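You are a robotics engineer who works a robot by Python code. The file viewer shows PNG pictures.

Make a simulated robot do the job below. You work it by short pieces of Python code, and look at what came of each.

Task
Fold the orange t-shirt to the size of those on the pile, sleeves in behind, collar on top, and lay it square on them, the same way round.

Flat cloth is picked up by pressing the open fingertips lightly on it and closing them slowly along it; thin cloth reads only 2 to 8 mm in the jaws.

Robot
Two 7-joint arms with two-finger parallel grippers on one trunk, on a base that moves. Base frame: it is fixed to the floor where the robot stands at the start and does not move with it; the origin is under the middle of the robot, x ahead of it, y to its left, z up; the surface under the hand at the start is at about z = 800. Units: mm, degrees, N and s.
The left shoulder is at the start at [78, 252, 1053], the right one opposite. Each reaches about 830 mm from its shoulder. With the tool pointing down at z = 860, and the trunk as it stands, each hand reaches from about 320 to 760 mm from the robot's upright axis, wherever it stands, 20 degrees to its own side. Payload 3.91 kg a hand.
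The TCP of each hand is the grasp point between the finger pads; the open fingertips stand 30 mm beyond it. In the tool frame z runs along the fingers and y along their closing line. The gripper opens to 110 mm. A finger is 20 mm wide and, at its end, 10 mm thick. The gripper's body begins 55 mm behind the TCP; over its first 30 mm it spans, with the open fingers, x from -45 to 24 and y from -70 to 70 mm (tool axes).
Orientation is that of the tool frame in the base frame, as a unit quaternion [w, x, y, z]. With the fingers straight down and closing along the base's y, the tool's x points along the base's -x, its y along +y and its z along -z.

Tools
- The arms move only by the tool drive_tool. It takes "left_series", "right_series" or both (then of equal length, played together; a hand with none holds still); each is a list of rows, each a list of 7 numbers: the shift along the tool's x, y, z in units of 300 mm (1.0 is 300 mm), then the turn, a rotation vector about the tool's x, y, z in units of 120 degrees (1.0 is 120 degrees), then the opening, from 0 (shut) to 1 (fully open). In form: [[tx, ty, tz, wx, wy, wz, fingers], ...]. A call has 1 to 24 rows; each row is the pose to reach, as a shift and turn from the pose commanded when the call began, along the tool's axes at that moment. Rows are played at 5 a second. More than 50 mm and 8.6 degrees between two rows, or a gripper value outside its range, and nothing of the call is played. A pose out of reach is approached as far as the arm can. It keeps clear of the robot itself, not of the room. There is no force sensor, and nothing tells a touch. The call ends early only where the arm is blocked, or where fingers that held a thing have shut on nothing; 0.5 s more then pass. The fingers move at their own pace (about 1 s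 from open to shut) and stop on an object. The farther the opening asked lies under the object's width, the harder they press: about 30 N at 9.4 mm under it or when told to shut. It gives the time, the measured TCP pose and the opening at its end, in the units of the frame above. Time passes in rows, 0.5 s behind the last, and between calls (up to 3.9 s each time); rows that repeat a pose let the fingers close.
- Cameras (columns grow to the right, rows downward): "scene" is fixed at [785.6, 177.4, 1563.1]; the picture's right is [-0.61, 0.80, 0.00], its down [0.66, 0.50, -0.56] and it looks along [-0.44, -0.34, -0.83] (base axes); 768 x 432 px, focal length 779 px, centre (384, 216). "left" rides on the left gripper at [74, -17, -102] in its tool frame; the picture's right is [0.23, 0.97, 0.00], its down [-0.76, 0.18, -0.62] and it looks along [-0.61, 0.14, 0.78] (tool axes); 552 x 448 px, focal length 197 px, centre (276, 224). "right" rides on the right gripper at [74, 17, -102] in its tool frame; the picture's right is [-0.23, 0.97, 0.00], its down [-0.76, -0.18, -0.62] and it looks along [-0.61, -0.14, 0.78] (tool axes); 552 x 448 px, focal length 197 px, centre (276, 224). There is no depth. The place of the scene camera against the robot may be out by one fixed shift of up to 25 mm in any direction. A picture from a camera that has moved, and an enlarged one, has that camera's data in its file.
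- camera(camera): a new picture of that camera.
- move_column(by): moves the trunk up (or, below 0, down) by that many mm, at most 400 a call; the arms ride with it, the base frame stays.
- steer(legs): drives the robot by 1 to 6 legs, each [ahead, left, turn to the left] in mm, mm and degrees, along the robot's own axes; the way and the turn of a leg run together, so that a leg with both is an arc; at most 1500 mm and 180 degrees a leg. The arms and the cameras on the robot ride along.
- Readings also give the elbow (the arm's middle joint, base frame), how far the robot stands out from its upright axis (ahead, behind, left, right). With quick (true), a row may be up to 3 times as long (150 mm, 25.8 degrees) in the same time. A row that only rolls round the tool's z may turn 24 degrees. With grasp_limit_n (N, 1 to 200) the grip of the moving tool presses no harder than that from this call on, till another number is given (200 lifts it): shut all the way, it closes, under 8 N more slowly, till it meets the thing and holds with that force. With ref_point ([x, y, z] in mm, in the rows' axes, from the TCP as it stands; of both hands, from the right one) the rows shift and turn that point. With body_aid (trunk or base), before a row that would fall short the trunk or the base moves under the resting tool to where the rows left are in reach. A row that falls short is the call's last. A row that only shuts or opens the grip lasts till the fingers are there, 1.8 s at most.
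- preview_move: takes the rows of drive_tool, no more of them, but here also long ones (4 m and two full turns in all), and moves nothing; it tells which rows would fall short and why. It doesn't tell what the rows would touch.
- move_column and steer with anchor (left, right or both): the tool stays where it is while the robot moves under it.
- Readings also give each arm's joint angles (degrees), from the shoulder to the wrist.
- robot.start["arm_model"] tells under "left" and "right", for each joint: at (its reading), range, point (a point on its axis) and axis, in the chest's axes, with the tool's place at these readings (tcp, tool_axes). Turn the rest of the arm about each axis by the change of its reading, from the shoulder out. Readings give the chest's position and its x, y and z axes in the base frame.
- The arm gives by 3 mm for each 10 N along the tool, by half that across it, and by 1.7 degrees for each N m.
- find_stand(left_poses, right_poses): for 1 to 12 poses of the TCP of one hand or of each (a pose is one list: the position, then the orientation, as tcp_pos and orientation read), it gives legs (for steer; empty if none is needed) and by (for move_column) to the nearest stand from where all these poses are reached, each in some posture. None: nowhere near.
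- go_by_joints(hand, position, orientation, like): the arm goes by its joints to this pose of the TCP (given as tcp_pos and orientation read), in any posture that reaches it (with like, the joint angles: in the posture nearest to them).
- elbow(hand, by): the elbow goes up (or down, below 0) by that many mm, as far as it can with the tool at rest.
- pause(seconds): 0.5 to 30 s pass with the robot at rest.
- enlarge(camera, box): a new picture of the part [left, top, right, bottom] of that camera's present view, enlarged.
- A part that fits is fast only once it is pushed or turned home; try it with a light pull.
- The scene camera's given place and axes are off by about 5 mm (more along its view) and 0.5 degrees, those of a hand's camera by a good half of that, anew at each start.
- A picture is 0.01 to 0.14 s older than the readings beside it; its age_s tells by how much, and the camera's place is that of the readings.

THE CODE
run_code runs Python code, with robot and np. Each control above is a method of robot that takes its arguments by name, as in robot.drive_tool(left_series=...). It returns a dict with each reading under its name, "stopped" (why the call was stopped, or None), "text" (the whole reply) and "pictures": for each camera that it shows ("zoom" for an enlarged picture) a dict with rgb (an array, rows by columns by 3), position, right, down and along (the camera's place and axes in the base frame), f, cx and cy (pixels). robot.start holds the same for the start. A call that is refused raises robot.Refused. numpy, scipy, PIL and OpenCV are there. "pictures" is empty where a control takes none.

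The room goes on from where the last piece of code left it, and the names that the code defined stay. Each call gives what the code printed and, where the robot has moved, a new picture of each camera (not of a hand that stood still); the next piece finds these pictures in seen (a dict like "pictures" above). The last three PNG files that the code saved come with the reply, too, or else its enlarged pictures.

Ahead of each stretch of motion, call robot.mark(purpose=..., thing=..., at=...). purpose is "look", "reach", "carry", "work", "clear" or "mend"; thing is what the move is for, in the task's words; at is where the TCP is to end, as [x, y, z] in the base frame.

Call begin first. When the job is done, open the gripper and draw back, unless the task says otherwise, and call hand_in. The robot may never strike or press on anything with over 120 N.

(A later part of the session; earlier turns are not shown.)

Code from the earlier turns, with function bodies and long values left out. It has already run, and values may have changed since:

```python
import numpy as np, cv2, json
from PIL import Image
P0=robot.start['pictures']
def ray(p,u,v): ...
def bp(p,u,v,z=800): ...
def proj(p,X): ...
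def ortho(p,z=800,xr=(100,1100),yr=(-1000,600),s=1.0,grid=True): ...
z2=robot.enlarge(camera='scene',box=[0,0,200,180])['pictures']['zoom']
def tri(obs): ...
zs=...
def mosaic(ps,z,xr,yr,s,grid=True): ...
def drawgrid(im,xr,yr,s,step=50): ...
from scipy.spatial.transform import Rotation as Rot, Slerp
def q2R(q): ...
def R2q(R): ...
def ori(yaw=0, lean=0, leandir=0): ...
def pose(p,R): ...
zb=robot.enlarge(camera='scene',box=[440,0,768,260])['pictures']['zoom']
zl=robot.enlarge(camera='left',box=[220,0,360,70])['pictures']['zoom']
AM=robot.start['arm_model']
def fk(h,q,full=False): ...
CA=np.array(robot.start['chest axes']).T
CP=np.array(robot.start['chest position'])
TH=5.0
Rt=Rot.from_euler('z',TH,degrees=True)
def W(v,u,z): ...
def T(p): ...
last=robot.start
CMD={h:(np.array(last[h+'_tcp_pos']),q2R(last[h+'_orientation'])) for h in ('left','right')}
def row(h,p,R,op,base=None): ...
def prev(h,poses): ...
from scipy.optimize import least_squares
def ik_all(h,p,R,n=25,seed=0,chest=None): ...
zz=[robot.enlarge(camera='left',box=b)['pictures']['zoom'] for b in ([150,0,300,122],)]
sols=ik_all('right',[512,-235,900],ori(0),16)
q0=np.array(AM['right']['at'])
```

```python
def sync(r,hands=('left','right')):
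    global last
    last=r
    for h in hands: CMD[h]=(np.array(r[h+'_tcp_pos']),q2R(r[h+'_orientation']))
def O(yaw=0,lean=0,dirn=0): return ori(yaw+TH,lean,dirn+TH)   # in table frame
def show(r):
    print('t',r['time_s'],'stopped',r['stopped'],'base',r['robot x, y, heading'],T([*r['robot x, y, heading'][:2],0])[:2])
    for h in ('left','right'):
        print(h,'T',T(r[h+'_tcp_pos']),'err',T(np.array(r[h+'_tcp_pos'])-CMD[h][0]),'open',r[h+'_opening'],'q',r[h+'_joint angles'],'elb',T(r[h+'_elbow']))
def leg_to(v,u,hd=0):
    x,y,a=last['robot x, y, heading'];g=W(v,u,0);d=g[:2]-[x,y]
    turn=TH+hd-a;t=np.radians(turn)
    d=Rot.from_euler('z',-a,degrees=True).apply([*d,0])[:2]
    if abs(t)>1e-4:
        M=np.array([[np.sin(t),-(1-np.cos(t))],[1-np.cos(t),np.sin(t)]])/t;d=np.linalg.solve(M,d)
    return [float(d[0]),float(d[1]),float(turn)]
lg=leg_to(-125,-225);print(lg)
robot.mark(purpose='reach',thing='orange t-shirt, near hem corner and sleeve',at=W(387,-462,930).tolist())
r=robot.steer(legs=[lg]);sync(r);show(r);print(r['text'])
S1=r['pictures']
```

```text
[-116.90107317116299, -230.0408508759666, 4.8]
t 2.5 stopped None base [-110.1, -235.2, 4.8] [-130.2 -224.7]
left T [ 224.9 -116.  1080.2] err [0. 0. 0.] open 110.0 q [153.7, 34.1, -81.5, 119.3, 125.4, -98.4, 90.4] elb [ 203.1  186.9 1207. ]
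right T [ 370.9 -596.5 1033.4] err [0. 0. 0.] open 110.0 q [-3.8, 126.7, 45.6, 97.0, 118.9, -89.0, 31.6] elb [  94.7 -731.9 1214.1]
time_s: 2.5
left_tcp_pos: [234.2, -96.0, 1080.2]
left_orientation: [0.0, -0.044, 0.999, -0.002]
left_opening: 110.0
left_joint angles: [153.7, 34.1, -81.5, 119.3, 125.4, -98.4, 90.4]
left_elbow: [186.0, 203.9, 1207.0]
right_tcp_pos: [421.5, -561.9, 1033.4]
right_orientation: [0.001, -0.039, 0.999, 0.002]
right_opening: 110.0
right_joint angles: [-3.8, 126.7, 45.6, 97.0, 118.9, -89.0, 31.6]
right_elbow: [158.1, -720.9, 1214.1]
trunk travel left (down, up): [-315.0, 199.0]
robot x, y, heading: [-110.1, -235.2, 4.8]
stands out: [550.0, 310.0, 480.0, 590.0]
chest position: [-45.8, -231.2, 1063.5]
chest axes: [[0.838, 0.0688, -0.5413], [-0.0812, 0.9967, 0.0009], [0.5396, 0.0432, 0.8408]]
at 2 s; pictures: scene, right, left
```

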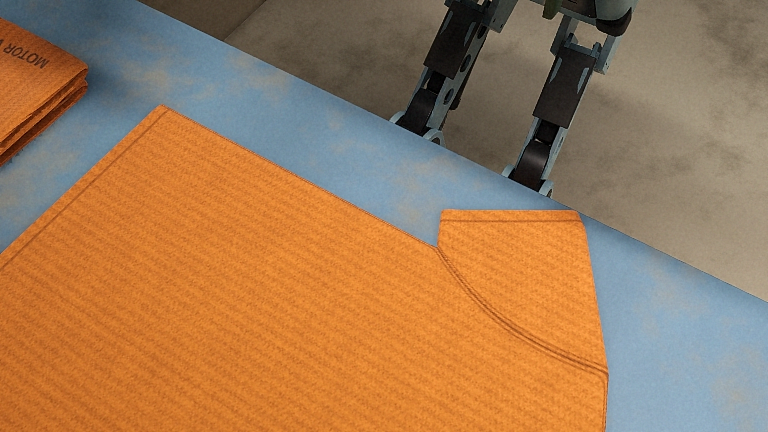

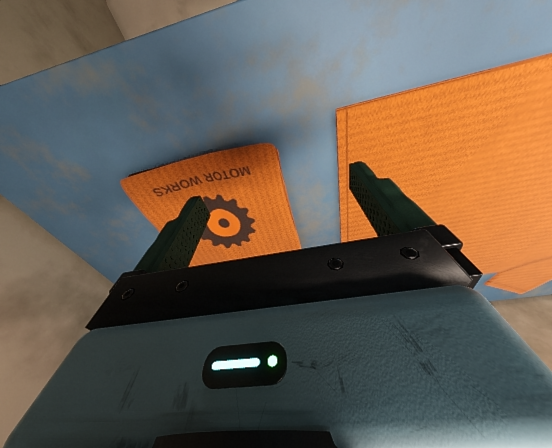

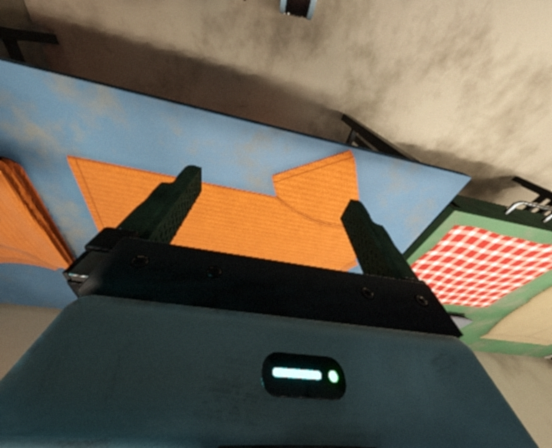

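```python
za=robot.enlarge(camera='right',box=[110,120,310,282])['pictures']['zoom']
zc=robot.enlarge(camera='right',box=[290,70,430,184])['pictures']['zoom']
zd=robot.enlarge(camera='left',box=[0,140,170,278])['pictures']['zoom']
def TP(p):
    q=dict(p)
    for k in ('position','right','down','along'): q[k]=T(p[k])
    return q
def tmos(ps,z,vr,ur,s,grid=True): return mosaic([TP(p) for p in ps],z,vr,ur,s,grid)
# height of the print by matching the two rectified views
best=[]
for z in np.arange(815,856,2.5):
    A=tmos([zs[2]],z,(395,445),(-830,-640),2,False).astype(np.float32).mean(2)
    B=tmos([za],z,(385,455),(-840,-630),2,False).astype(np.float32).mean(2)
    m=cv2.matchTemplate(B,A,cv2.TM_CCOEFF_NORMED);_,mx,_,loc=cv2.minMaxLoc(m)
    print(z,round(mx,2),(np.array(loc)-20)/2)
Image.fromarray(tmos([S1['right'],za],832,(330,780),(-950,-450),2)).save('a.png')
print('hem corner',T(bp(S1['right'],336,108)),T(bp(P0['right'],188,74)),T(bp(S1['left'],67,157)),T(bp(S1['scene'],162,104)))
Image.fromarray(tmos([S1['right'],zc],800,(330,600),(-550,-300),3)).save('b.png')
Image.fromarray(zd['rgb']).save('c.png')
```

```text
815.0 0.57 [-8.5 -5.5]
817.5 0.57 [-7. -5.]
820.0 0.57 [-5.5 -4. ]
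822.5 0.57 [-4.  -3.5]
825.0 0.56 [-2.  -2.5]
827.5 0.56 [-1. -2.]
830.0 0.55 [ 0.5 -1. ]
832.5 0.55 [2.5 0. ]
835.0 0.55 [4.  0.5]
837.5 0.55 [5.5 1.5]
840.0 0.55 [7. 2.]
842.5 0.55 [8.5 3. ]
845.0 0.55 [10.   3.5]
847.5 0.51 [10.  4.]
850.0 0.42 [10.   4.5]
852.5 0.37 [-3.  7.]
855.0 0.36 [-1.  8.]
Traceback (most recent call last):
  File "code9", line 17, in <module>
    Image.fromarray(tmos([S1['right'],za],832,(330,780),(-950,-450),2)).save('a.png')
                          ~~^^^^^^^^^
KeyError: 'right'
at 2 s; pictures: 021_zoom.png, 022_zoom.png, 023_zoom.png
```

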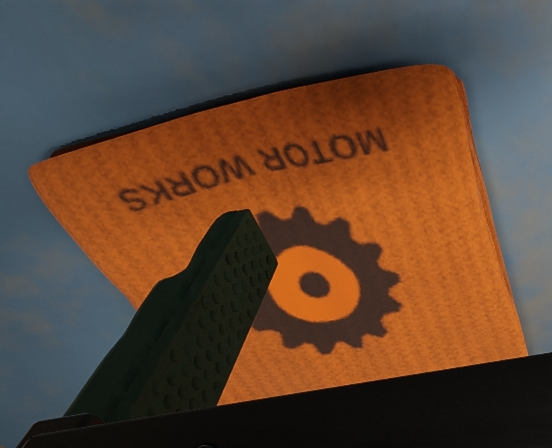

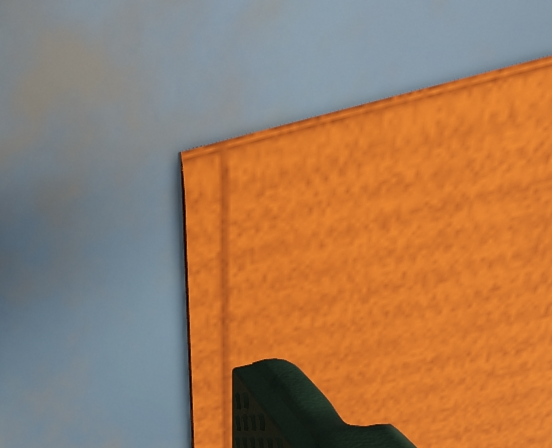

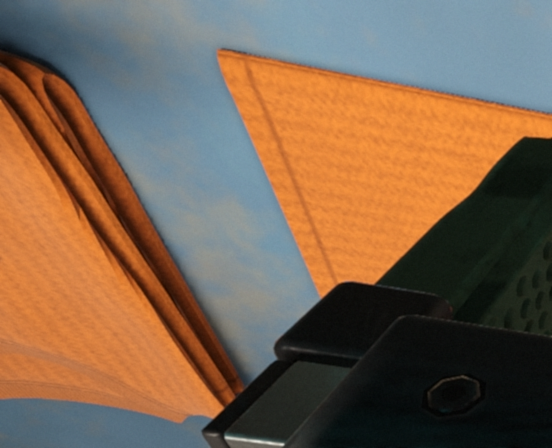

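```python
S1={k:robot.camera(camera=k)['pictures'][k] for k in ('scene','left','right')}
Image.fromarray(tmos([S1['right'],za],830,(330,780),(-950,-450),2)).save('a.png')
print('hem corner',T(bp(zc,181,153)),T(bp(P0['right'],188,74)),T(bp(zd,218,50)),T(bp(S1['scene'],162,104)))
print(T(tri([(zc,181,153),(P0['right'],188,74),(zd,218,50)])[0]))
Image.fromarray(tmos([S1['left'],zd],822,(330,830),(-950,-450),2)).save('b.png')
Image.fromarray(tmos([S1['right'],zc],802,(330,1050),(-550,300),1.2)).save('c.png')
```

```text
hem corner [ 366.1 -503.2  800. ] [ 364.7 -501.   800. ] [ 376.2 -499.2  800. ] [ 370.3 -504.3  800. ]
[ 368.7 -500.3  801.3]
at 2 s; pictures: a.png, b.png, c.png
```

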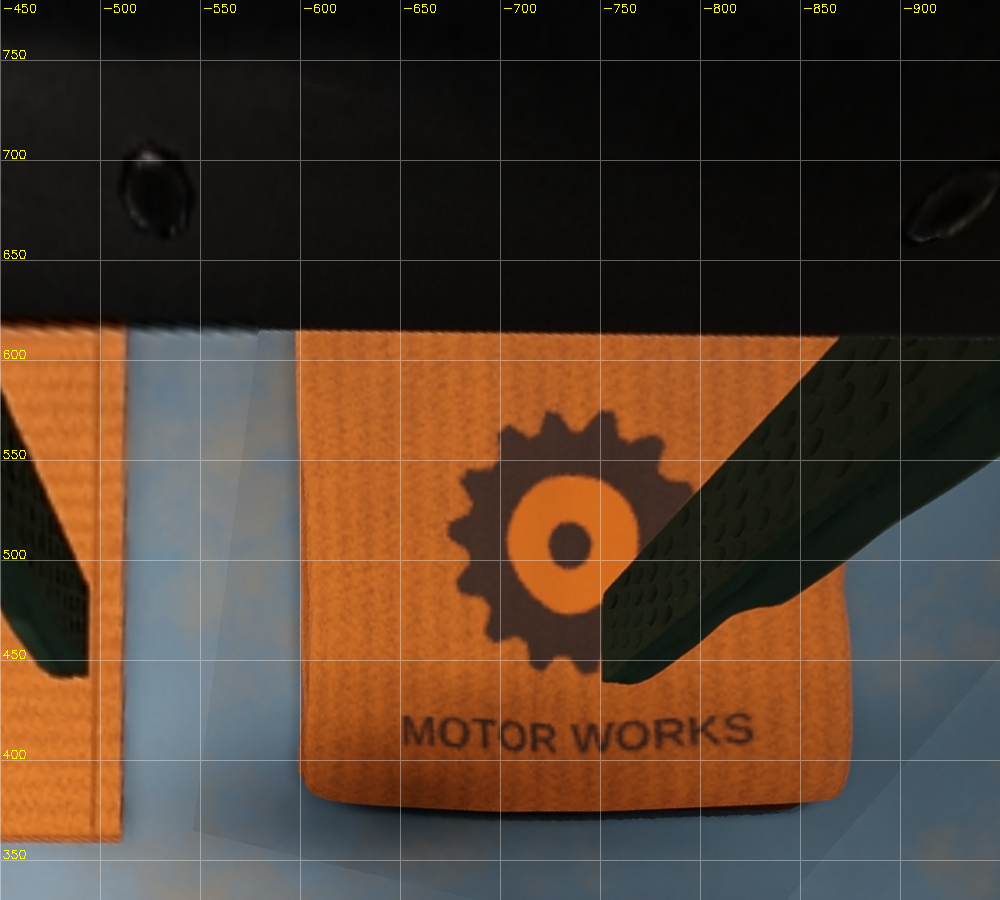

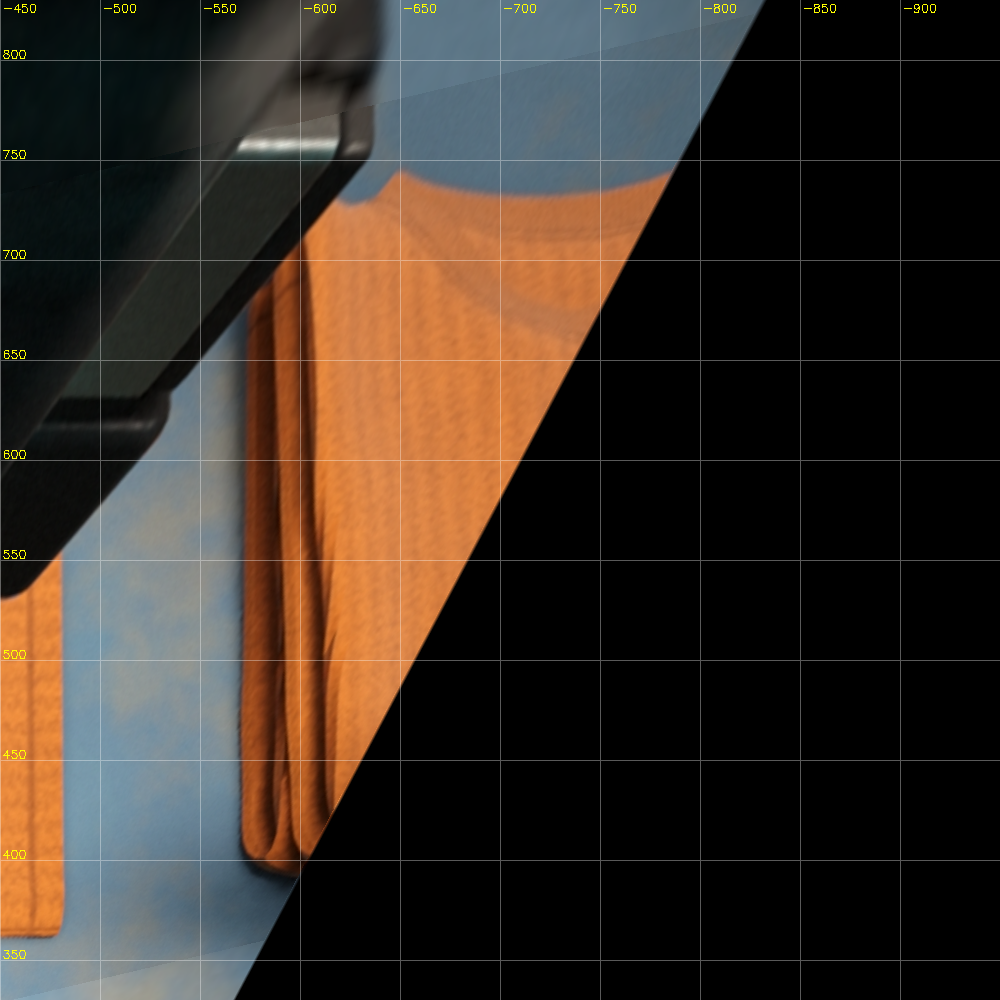

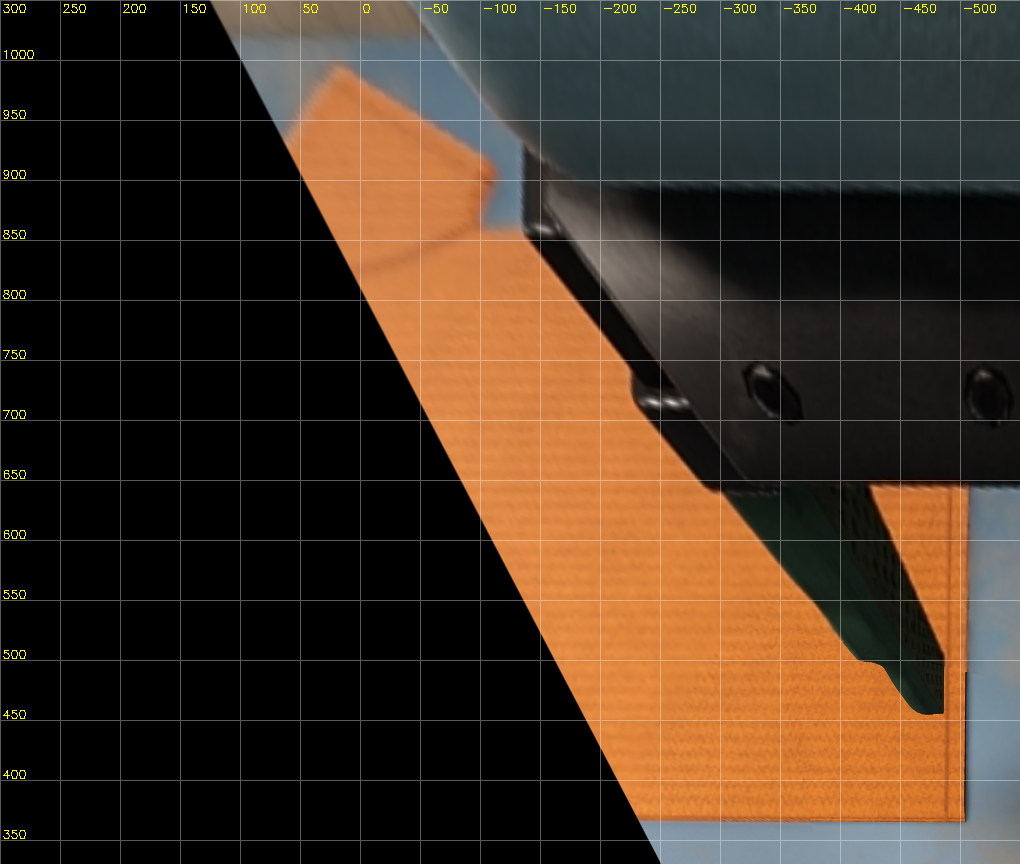

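```python
OP={'left':110.,'right':110.}
def smooth(n):
    t=np.arange(1,n+1)/n;return t*t*(3-2*t)
def seg(h,p,R,op,n,start=None,ease=True):
    p0,R0,o0=start or (*CMD[h],OP[h])
    s=smooth(n) if ease else np.arange(1,n+1)/n
    sl=Slerp([0,1],Rot.concatenate([R0,R]))
    return [(p0+(np.array(p)-p0)*a,sl(min(a,1.0)),o0+(op-o0)*a) for a in s]
def chk(h,path):
    p0,R0=CMD[h];md=ma=0
    for p,R,o in path:
        md=max(md,np.linalg.norm(p-p0));ma=max(ma,np.degrees((R0.inv()*R).magnitude()));p0,R0=p,R
    return round(md,1),round(ma,1)
def args(L,Rr):
    a={}
    if L: a['left_series']=[row('left',*x) for x in L]
    if Rr: a['right_series']=[row('right',*x) for x in Rr]
    return a
def pv(L=None,Rr=None):
    print('steps',L and chk('left',L),Rr and chk('right',Rr),'n',len(L or Rr))
    t=robot.preview_move(**args(L,Rr))['text'];print(t);return t
def go(L=None,Rr=None,**kw):
    global last
    r=robot.drive_tool(**args(L,Rr),**kw);last=r
    for h,x in (('left',L),('right',Rr)):
        if x: CMD[h]=(x[-1][0],x[-1][1]);OP[h]=x[-1][2]
    show(r)
    if r['stopped']: print(r['text'])
    return r
def cams(*ks): return {k:robot.camera(camera=k)['pictures'][k] for k in (ks or ('scene','left','right'))}
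def zoom(k,b): return robot.enlarge(camera=k,box=[int(x) for x in b])['pictures']['zoom']
pr=W(383,-464,935)
robot.mark(purpose='reach',thing='orange t-shirt, near hem corner',at=pr.tolist())
r=robot.go_by_joints(hand='right',position=pr.tolist(),orientation=R2q(O(0)),like=[135,46,-100,105,98,-86,56])
sync(r,['right']);CMD['right']=(pr,O(0));show(r)
L=seg('left',W(285,22,862),O(-90),50,17);Rr=seg('right',W(383,-464,862),O(0),50,17)
t=pv(L,Rr)
```

```text
t 8.4 stopped None base [-109.9, -234.7, 4.7] [-129.9 -224.2]
left T [ 226.1 -115.  1079.8] err [ 1.2  1.  -0.4] open 110.0 q [153.9, 34.1, -81.7, 119.3, 125.5, -98.3, 90.3] elb [ 203.1  186.9 1207. ]
right T [ 383.4 -463.7  934.6] err [ 0.4  0.3 -0.4] open 110.0 q [135.8, 47.4, -94.5, 104.7, 99.7, -92.8, 56.8] elb [ 190.5 -703.2 1105. ]
steps (np.float64(23.4), np.float64(7.9)) (np.float64(6.4), 0) n 17
every row is in reach
at 8 s; pictures: scene, right
```

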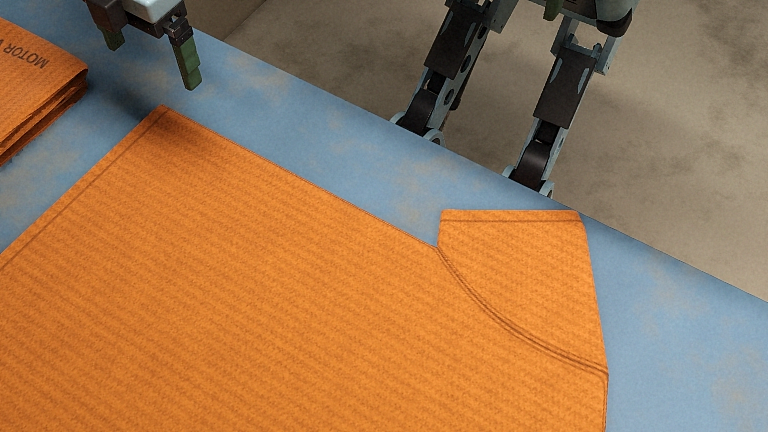

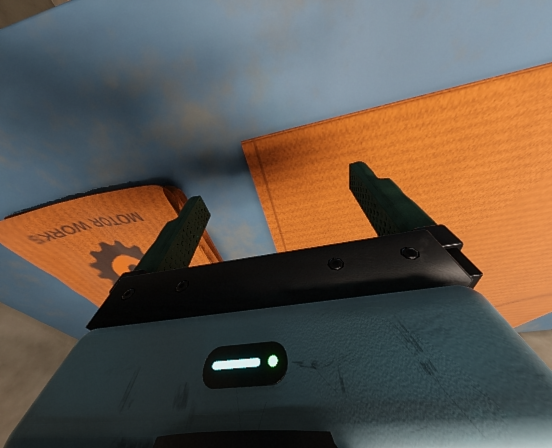

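```python
S2=dict(seen)
print('hem corner',T(bp(S2['right'],242,141,802)))
robot.mark(purpose='reach',thing='orange t-shirt, near sleeve and hem corner',at=W(285,22,850).tolist())
L=seg('left',W(285,22,850),O(-90),50,17);Rr=seg('right',W(383,-464,850),O(0),50,17)
r=go(L,Rr)
def tips(h,r=None,z=None):
    r=r or last;p=np.array(r[h+'_tcp_pos']);R=q2R(r[h+'_orientation']);o=r[h+'_opening']/2
    out=[]
    for s in (-1,1):
        c=np.array([p+R.apply([x,s*y,30]) for x,y in [(-10,o),(10,o),(10,o+10),(-10,o+10)]])
        if z is not None: c[:,2]=z
        out.append(c)
    return out
def overlay(h,pic,z=802,sc=2):
    im=cv2.resize(pic['rgb'],None,fx=sc,fy=sc,interpolation=cv2.INTER_CUBIC)
    for col,zz in (((0,255,0),None),((0,255,255),z)):
        for c in tips(h,z=zz):
            uv,_=proj(pic,c);cv2.polylines(im,[np.round((uv+0.0)*sc).astype(np.int32)],True,col,1)
    return im
ZL=zoom('left',[180,80,380,242]);ZR=zoom('right',[170,80,370,242])
Image.fromarray(overlay('left',ZL)).save('a.png');Image.fromarray(overlay('right',ZR)).save('b.png')
```

```text
hem corner [ 365.2 -499.2  802. ]
t 12.7 stopped None base [-109.9, -234.7, 4.7] [-129.9 -224.2]
left T [285.4  23.  850.1] err [0.4 1.  0.1] open 50.5 q [120.7, 59.9, -90.2, 128.5, 88.2, -89.3, -21.2] elb [ 147.7  298.3 1046. ]
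right T [ 383.1 -463.5  850.5] err [0.1 0.5 0.5] open 50.5 q [127.9, 47.8, -98.8, 106.1, 91.9, -84.3, 57.7] elb [ 194.1 -705.5 1069.9]
at 13 s; pictures: scene, right, left, a.png, b.png
```

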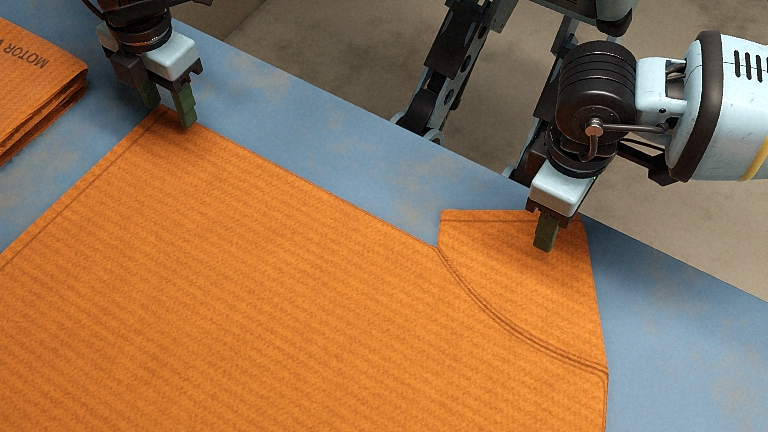

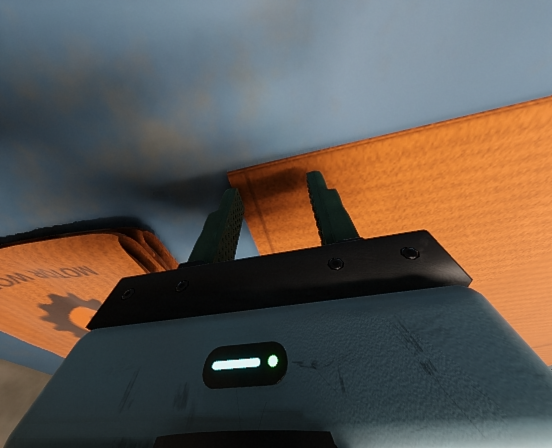

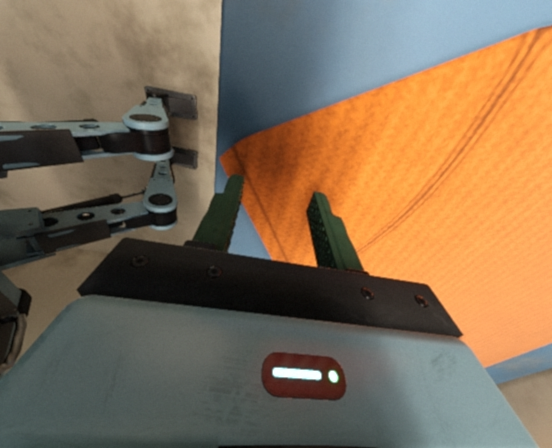

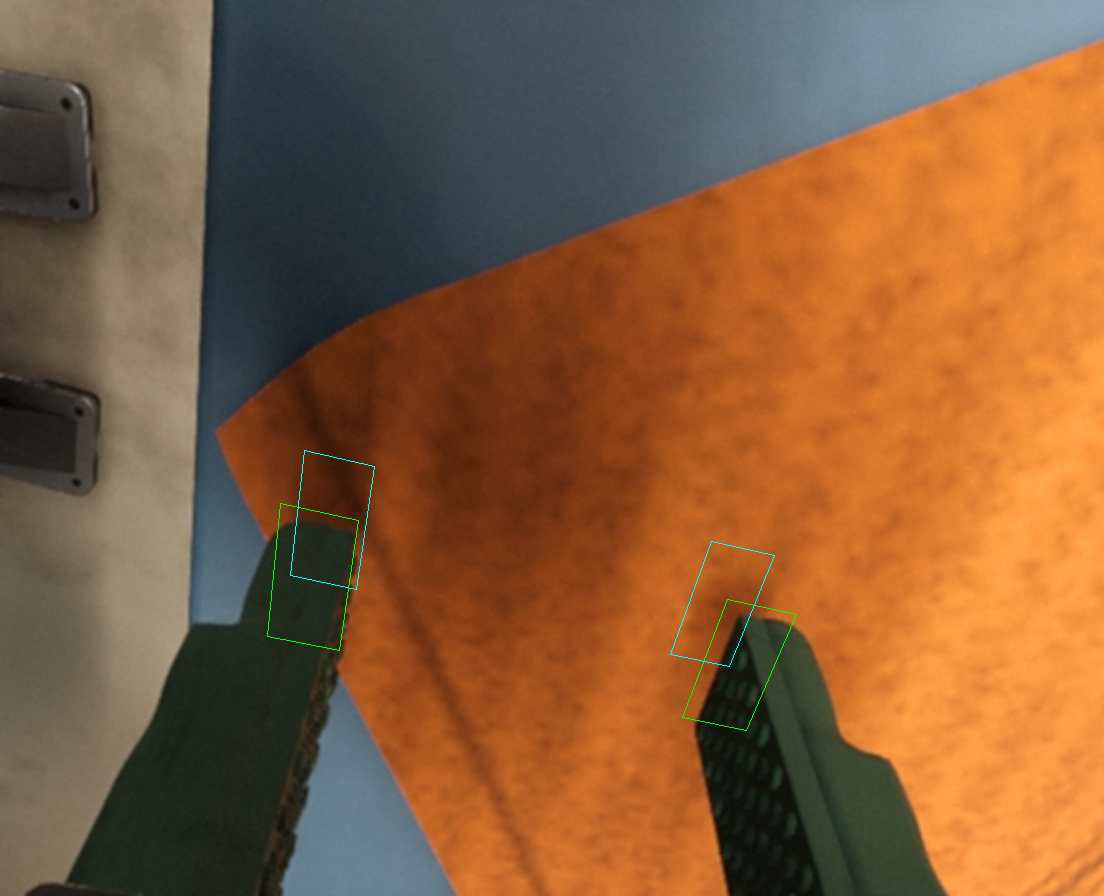

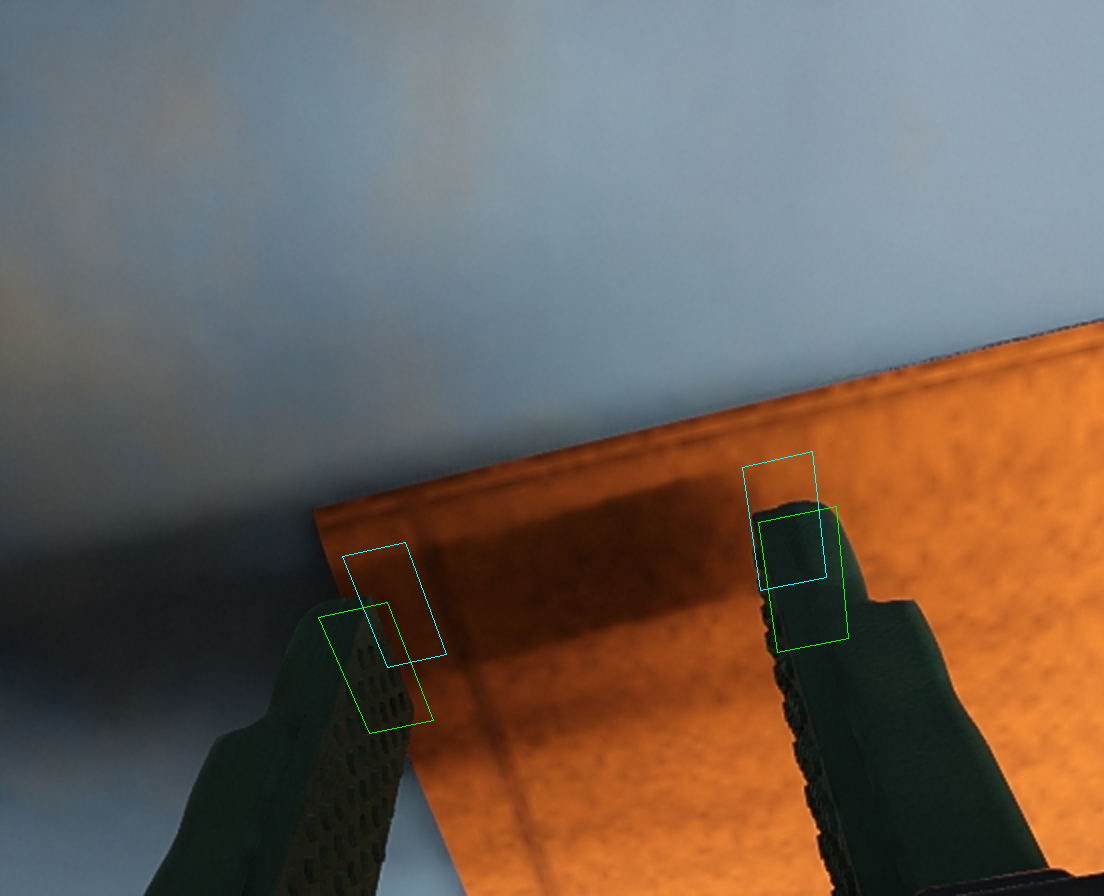

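```python
H1=dict(seen)
robot.mark(purpose='reach',thing='orange t-shirt, near sleeve and hem corner',at=W(286,21,828).tolist())
L=seg('left',W(286,21,828),O(-90),50,5);Rr=seg('right',W(383,-461,828),O(0),50,5)
r=go(L,Rr)
ZL=zoom('left',[180,80,380,242]);ZR=zoom('right',[170,80,370,242])
```

```text
t 14.3 stopped None base [-109.9, -234.7, 4.8] [-129.9 -224.2]
left T [286.1  21.7 829.1] err [0.1 0.7 1.1] open 50.5 q [118.1, 59.4, -91.4, 127.9, 85.1, -87.4, -21.2] elb [ 149.4  297.  1036. ]
right T [ 383.4 -460.2  831.5] err [0.4 0.8 3.5] open 49.7 q [125.7, 47.2, -99.3, 105.8, 89.8, -82.6, 58.2] elb [ 196.4 -702.8 1060.9]
at 14 s; pictures: scene, right, left, 035_zoom.png, 036_zoom.png
```

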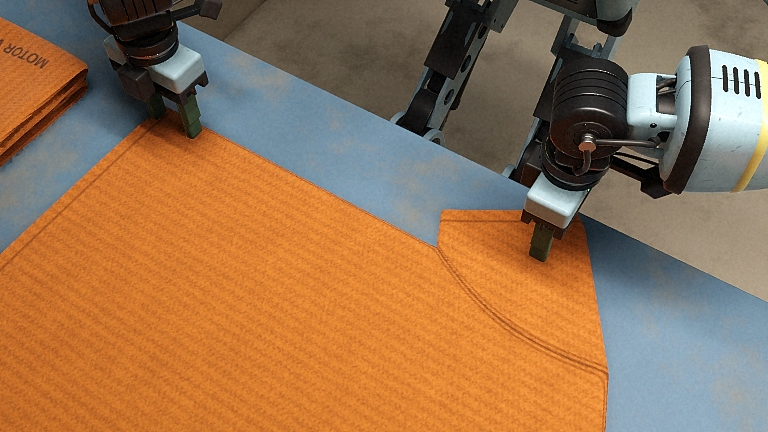

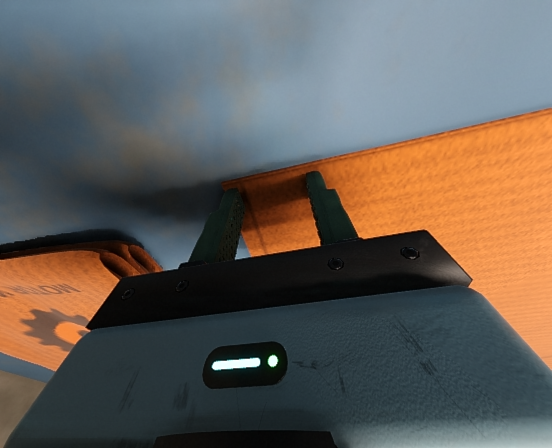

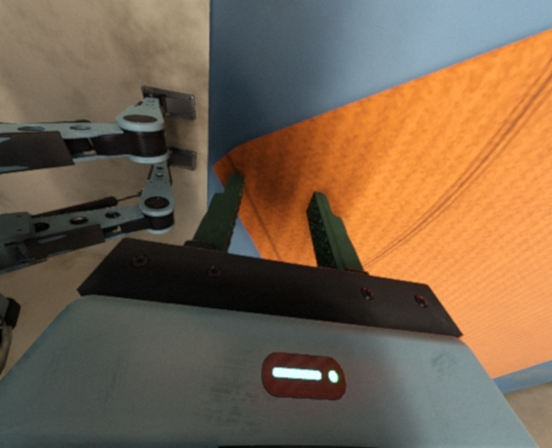

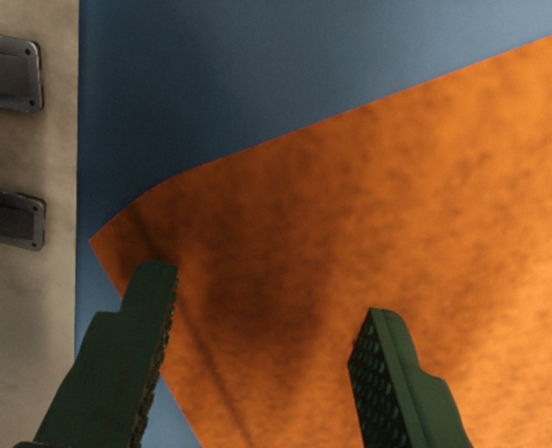

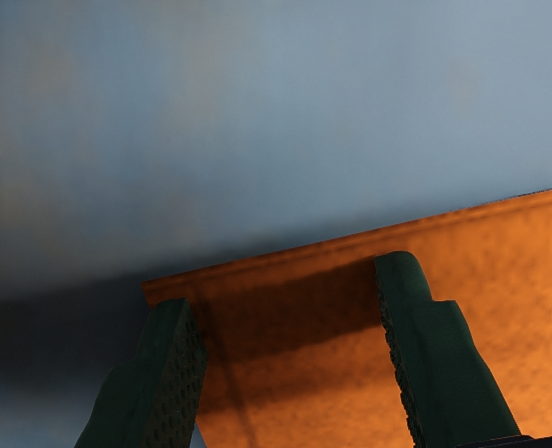

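```python
robot.mark(purpose='work',thing='orange t-shirt, pinch near sleeve and hem corner',at=W(311,21,826).tolist())
ops=[50,50,43,36,29,22,14,0,0,0]
L=[(W(286+(50-max(o,4))/2,21,826),O(-90),o) for o in ops]
Rr=[(W(383,-461+(50-max(o,4))/2,829),O(0),o) for o in ops]
r=go(L,Rr)
ZL=zoom('left',[180,80,380,242]);ZR=zoom('right',[170,80,370,242]);ZS=zoom('scene',[100,60,280,161])
```

```text
t 16.4 stopped None base [-109.9, -234.7, 4.7] [-129.9 -224.2]
left T [308.2  21.1 828.6] err [-0.8  0.1  2.6] open 3.4 q [117.8, 57.7, -90.7, 123.5, 84.9, -87.1, -23.8] elb [ 157.7  290.4 1034.9]
right T [ 383.  -438.   831.5] err [-0.  -0.   2.5] open 5.0 q [125.3, 44.2, -98.7, 105.5, 89.6, -82.8, 61.2] elb [ 208.6 -689.7 1059.9]
at 16 s; pictures: scene, right, left, 039_zoom.png, 040_zoom.png, 041_zoom.png
```

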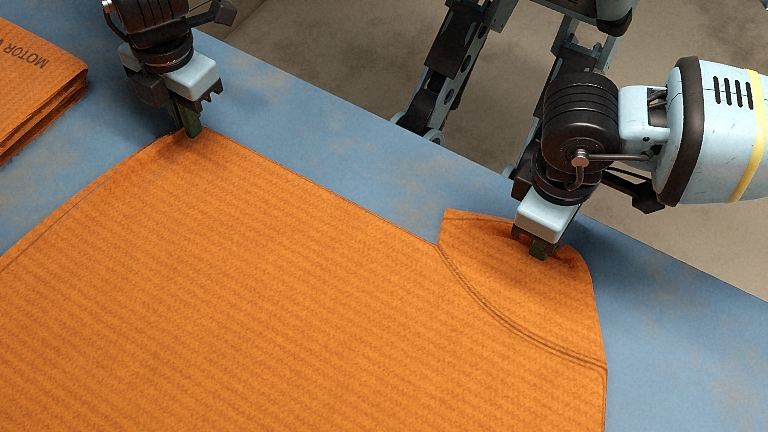

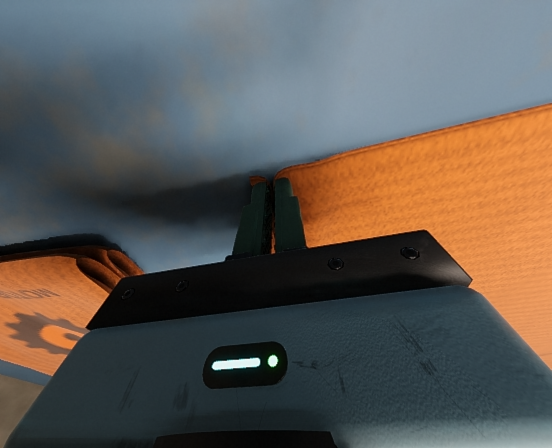

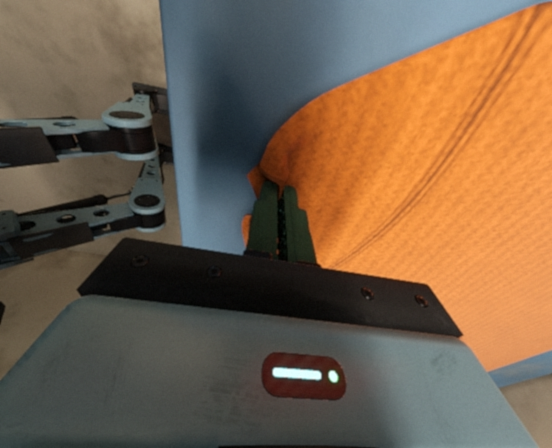

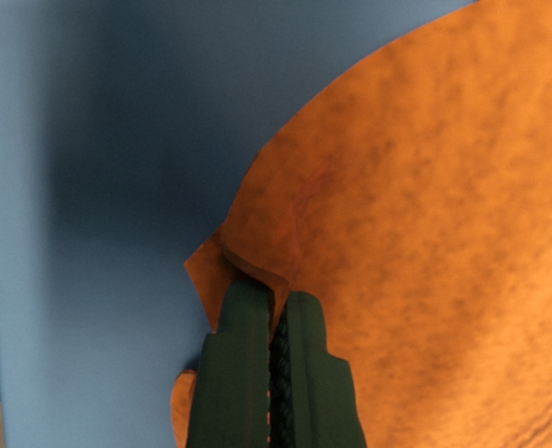

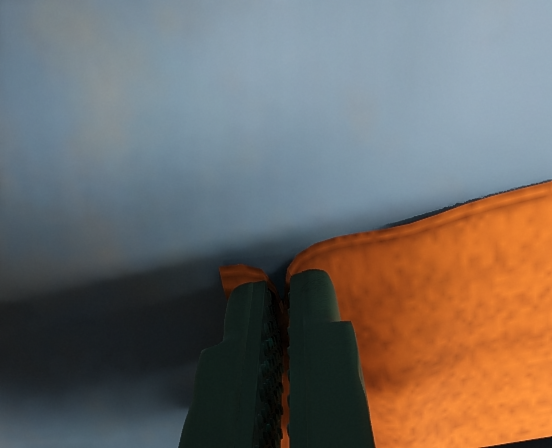

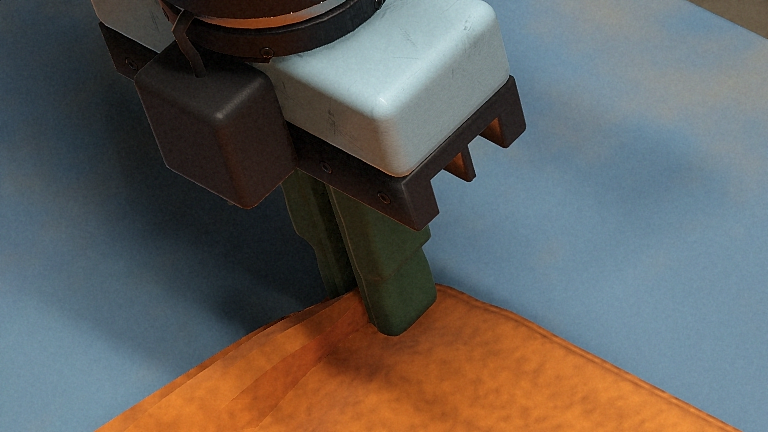

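```python
def tipP(v,u,z,R): return W(v,u,z)-R.apply([0,0,30])
def tipT(h,r=None):
    r=r or last;return T(np.array(r[h+'_tcp_pos'])+q2R(r[h+'_orientation']).apply([0,0,30]))
n=12;L=[];Rr=[]
for i in range(1,n+1):
    s=smooth(n)[i-1];hgt=min(1,i/4)
    Rl=O(-90,-30*s,0);R_=O(0,-15*s,0)
    L.append((tipP(309-178*s,21,797+25*hgt,Rl),Rl,0))
    Rr.append((tipP(383-178*s,-440,800+20*hgt,R_),R_,0))
t=pv(L,Rr)
if 'every row' in t:
    robot.mark(purpose='work',thing='orange t-shirt, draw nearer and fold the near side',at=L[-1][0].tolist())
    r=go(L,Rr)
    C=cams()
    Image.fromarray(tmos([C['scene']],802,(100,900),(-650,320),1.3)).save('a.png')
    Image.fromarray(tmos([C['left']],802,(100,900),(-650,320),1.3)).save('b.png')
```

```text
steps (np.float64(20.2), np.float64(3.7)) (np.float64(21.1), np.float64(1.9)) n 12
every row is in reach
t 19.2 stopped None base [-109.9, -234.7, 4.7] [-129.9 -224.2]
left T [146.5  21.7 847.6] err [ 0.5  0.7 -0.4] open 3.4 q [115.4, 63.1, -91.4, 136.9, 111.1, -95.2, -15.0] elb [ 130.3  308.9 1032. ]
right T [ 212.9 -439.5  848.8] err [ 0.1  0.5 -0.2] open 3.4 q [126.4, 54.4, -98.8, 132.4, 102.1, -87.5, 76.4] elb [ 165.8 -732.3 1063.9]
at 20 s; pictures: scene, right, left, a.png, b.png
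```

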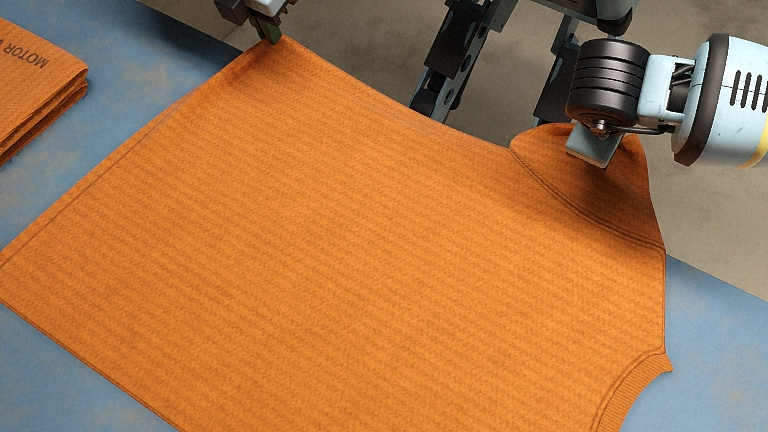

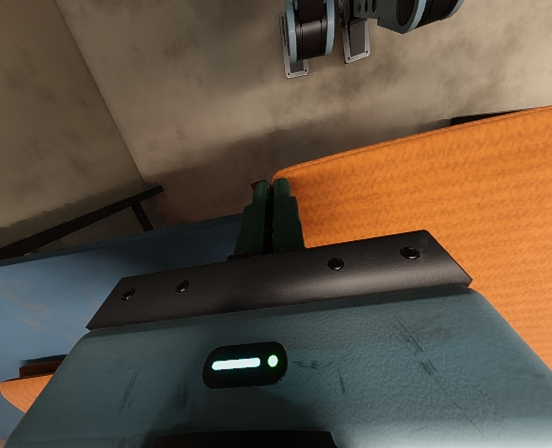

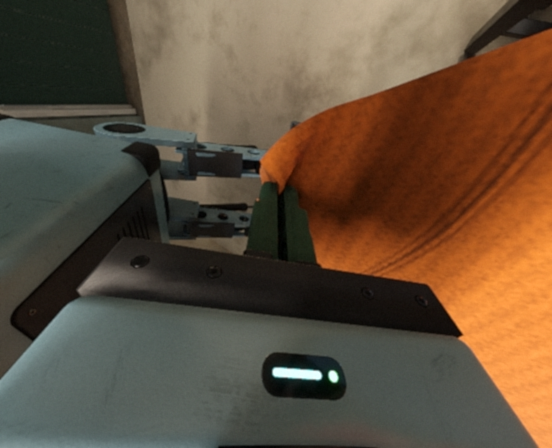

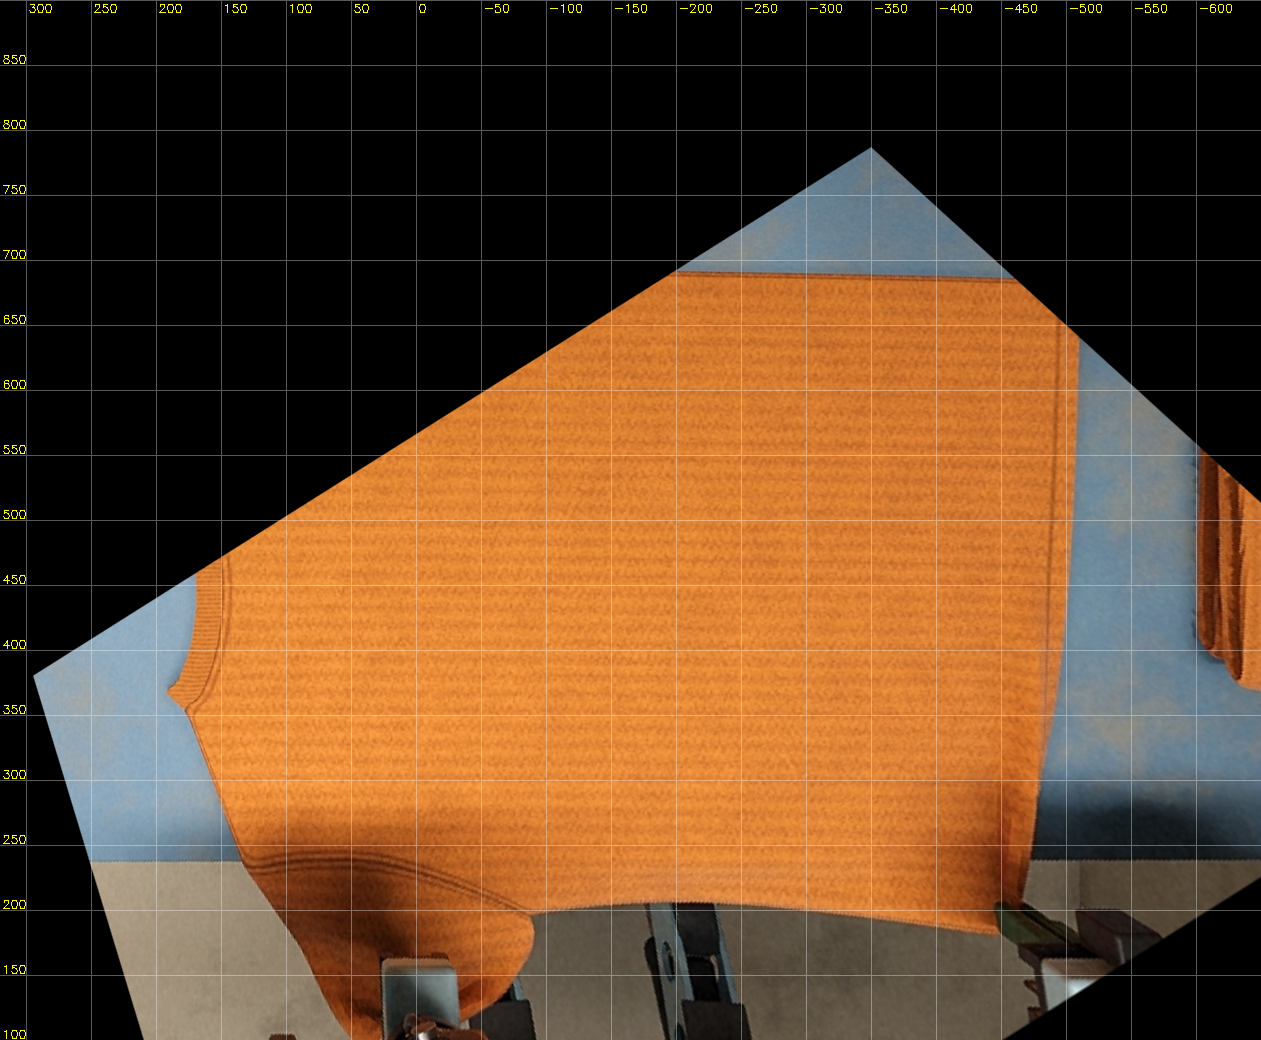

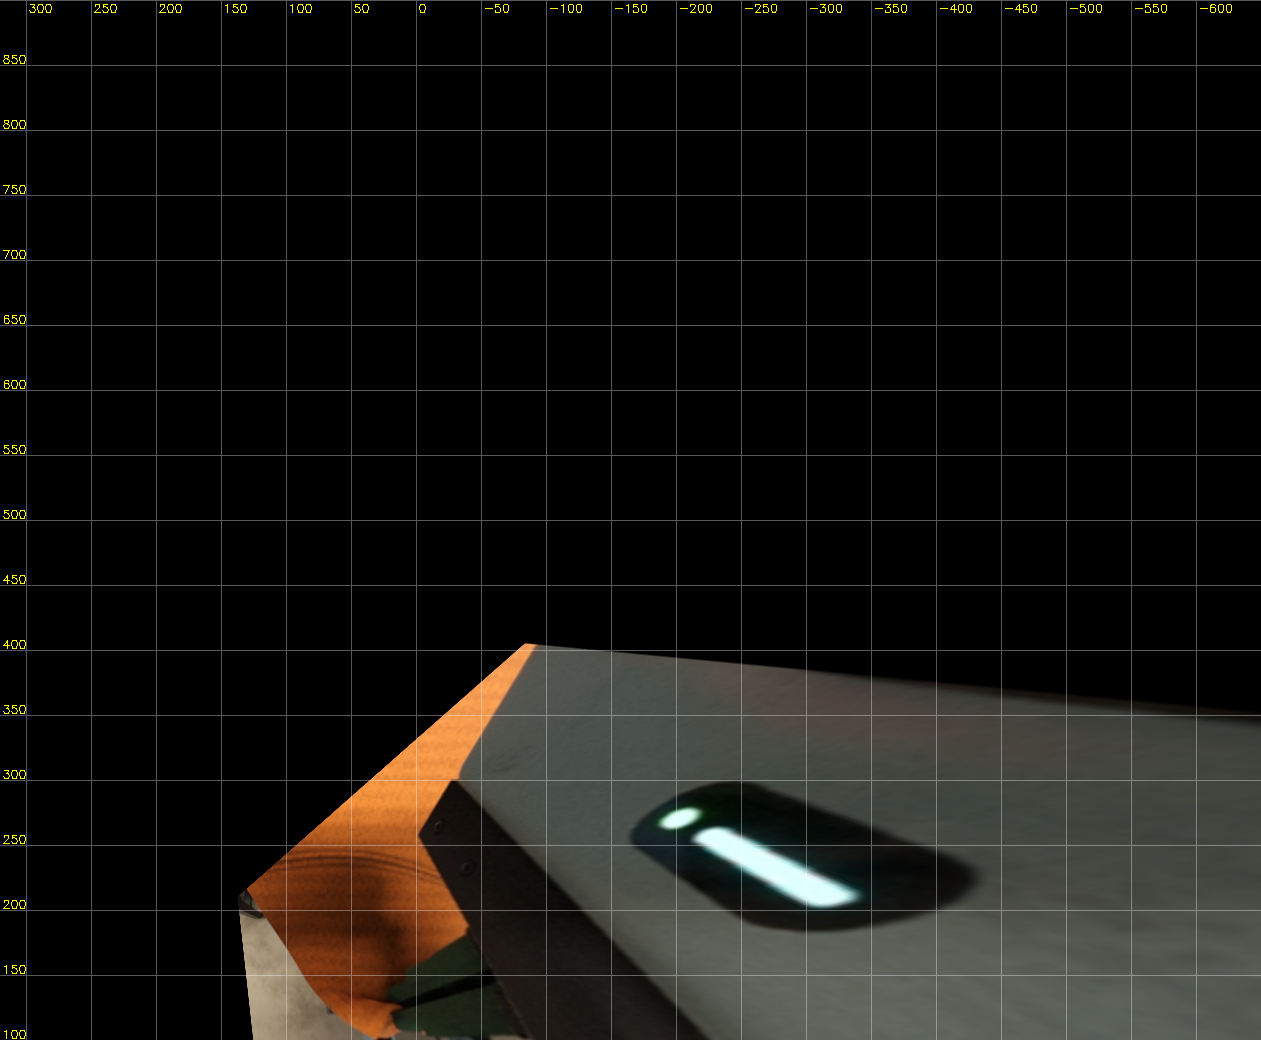

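```python
n=18;L=[];Rr=[]
for i in range(1,n+1):
    s=smooth(n)[i-1];a=np.pi*s;c=(1-np.cos(a))/2
    Rl=O(-90,-30+3*s,0);R_=O(0,-15-35*s,0)
    L.append((tipP(131+(462-131)*c,21-3*c,822+4*c+122*np.sin(a),Rl),Rl,0))
    Rr.append((tipP(205+(372-205)*c,-440-4*c,820+6*c+55*np.sin(a),R_),R_,0))
t=pv(L,Rr)
if 'every row' in t:
    robot.mark(purpose='work',thing='orange t-shirt, fold the near side and sleeve in',at=L[-1][0].tolist())
    r=go(L,Rr)
    C=cams()
    Image.fromarray(tmos([C['scene']],804,(200,800),(-650,320),1.3)).save('a.png')
```

```text
steps (np.float64(42.8), np.float64(0.2)) (np.float64(22.9), np.float64(2.9)) n 18
every row is in reach
t 25.0 stopped None base [-109.9, -234.7, 4.7] [-129.9 -224.2]
left T [476.3  19.2 851.8] err [ 0.7  1.2 -0.9] open 3.4 q [126.8, 21.5, -108.1, 47.7, 115.6, -104.9, -64.6] elb [ 274.5  120.6 1065. ]
right T [ 395.6 -443.4  845. ] err [ 0.6  0.6 -0.3] open 3.4 q [125.7, 20.0, -115.8, 54.1, 132.6, -115.2, 32.1] elb [ 272.7 -566.8 1055. ]
at 25 s; pictures: scene, right, left, a.png
```

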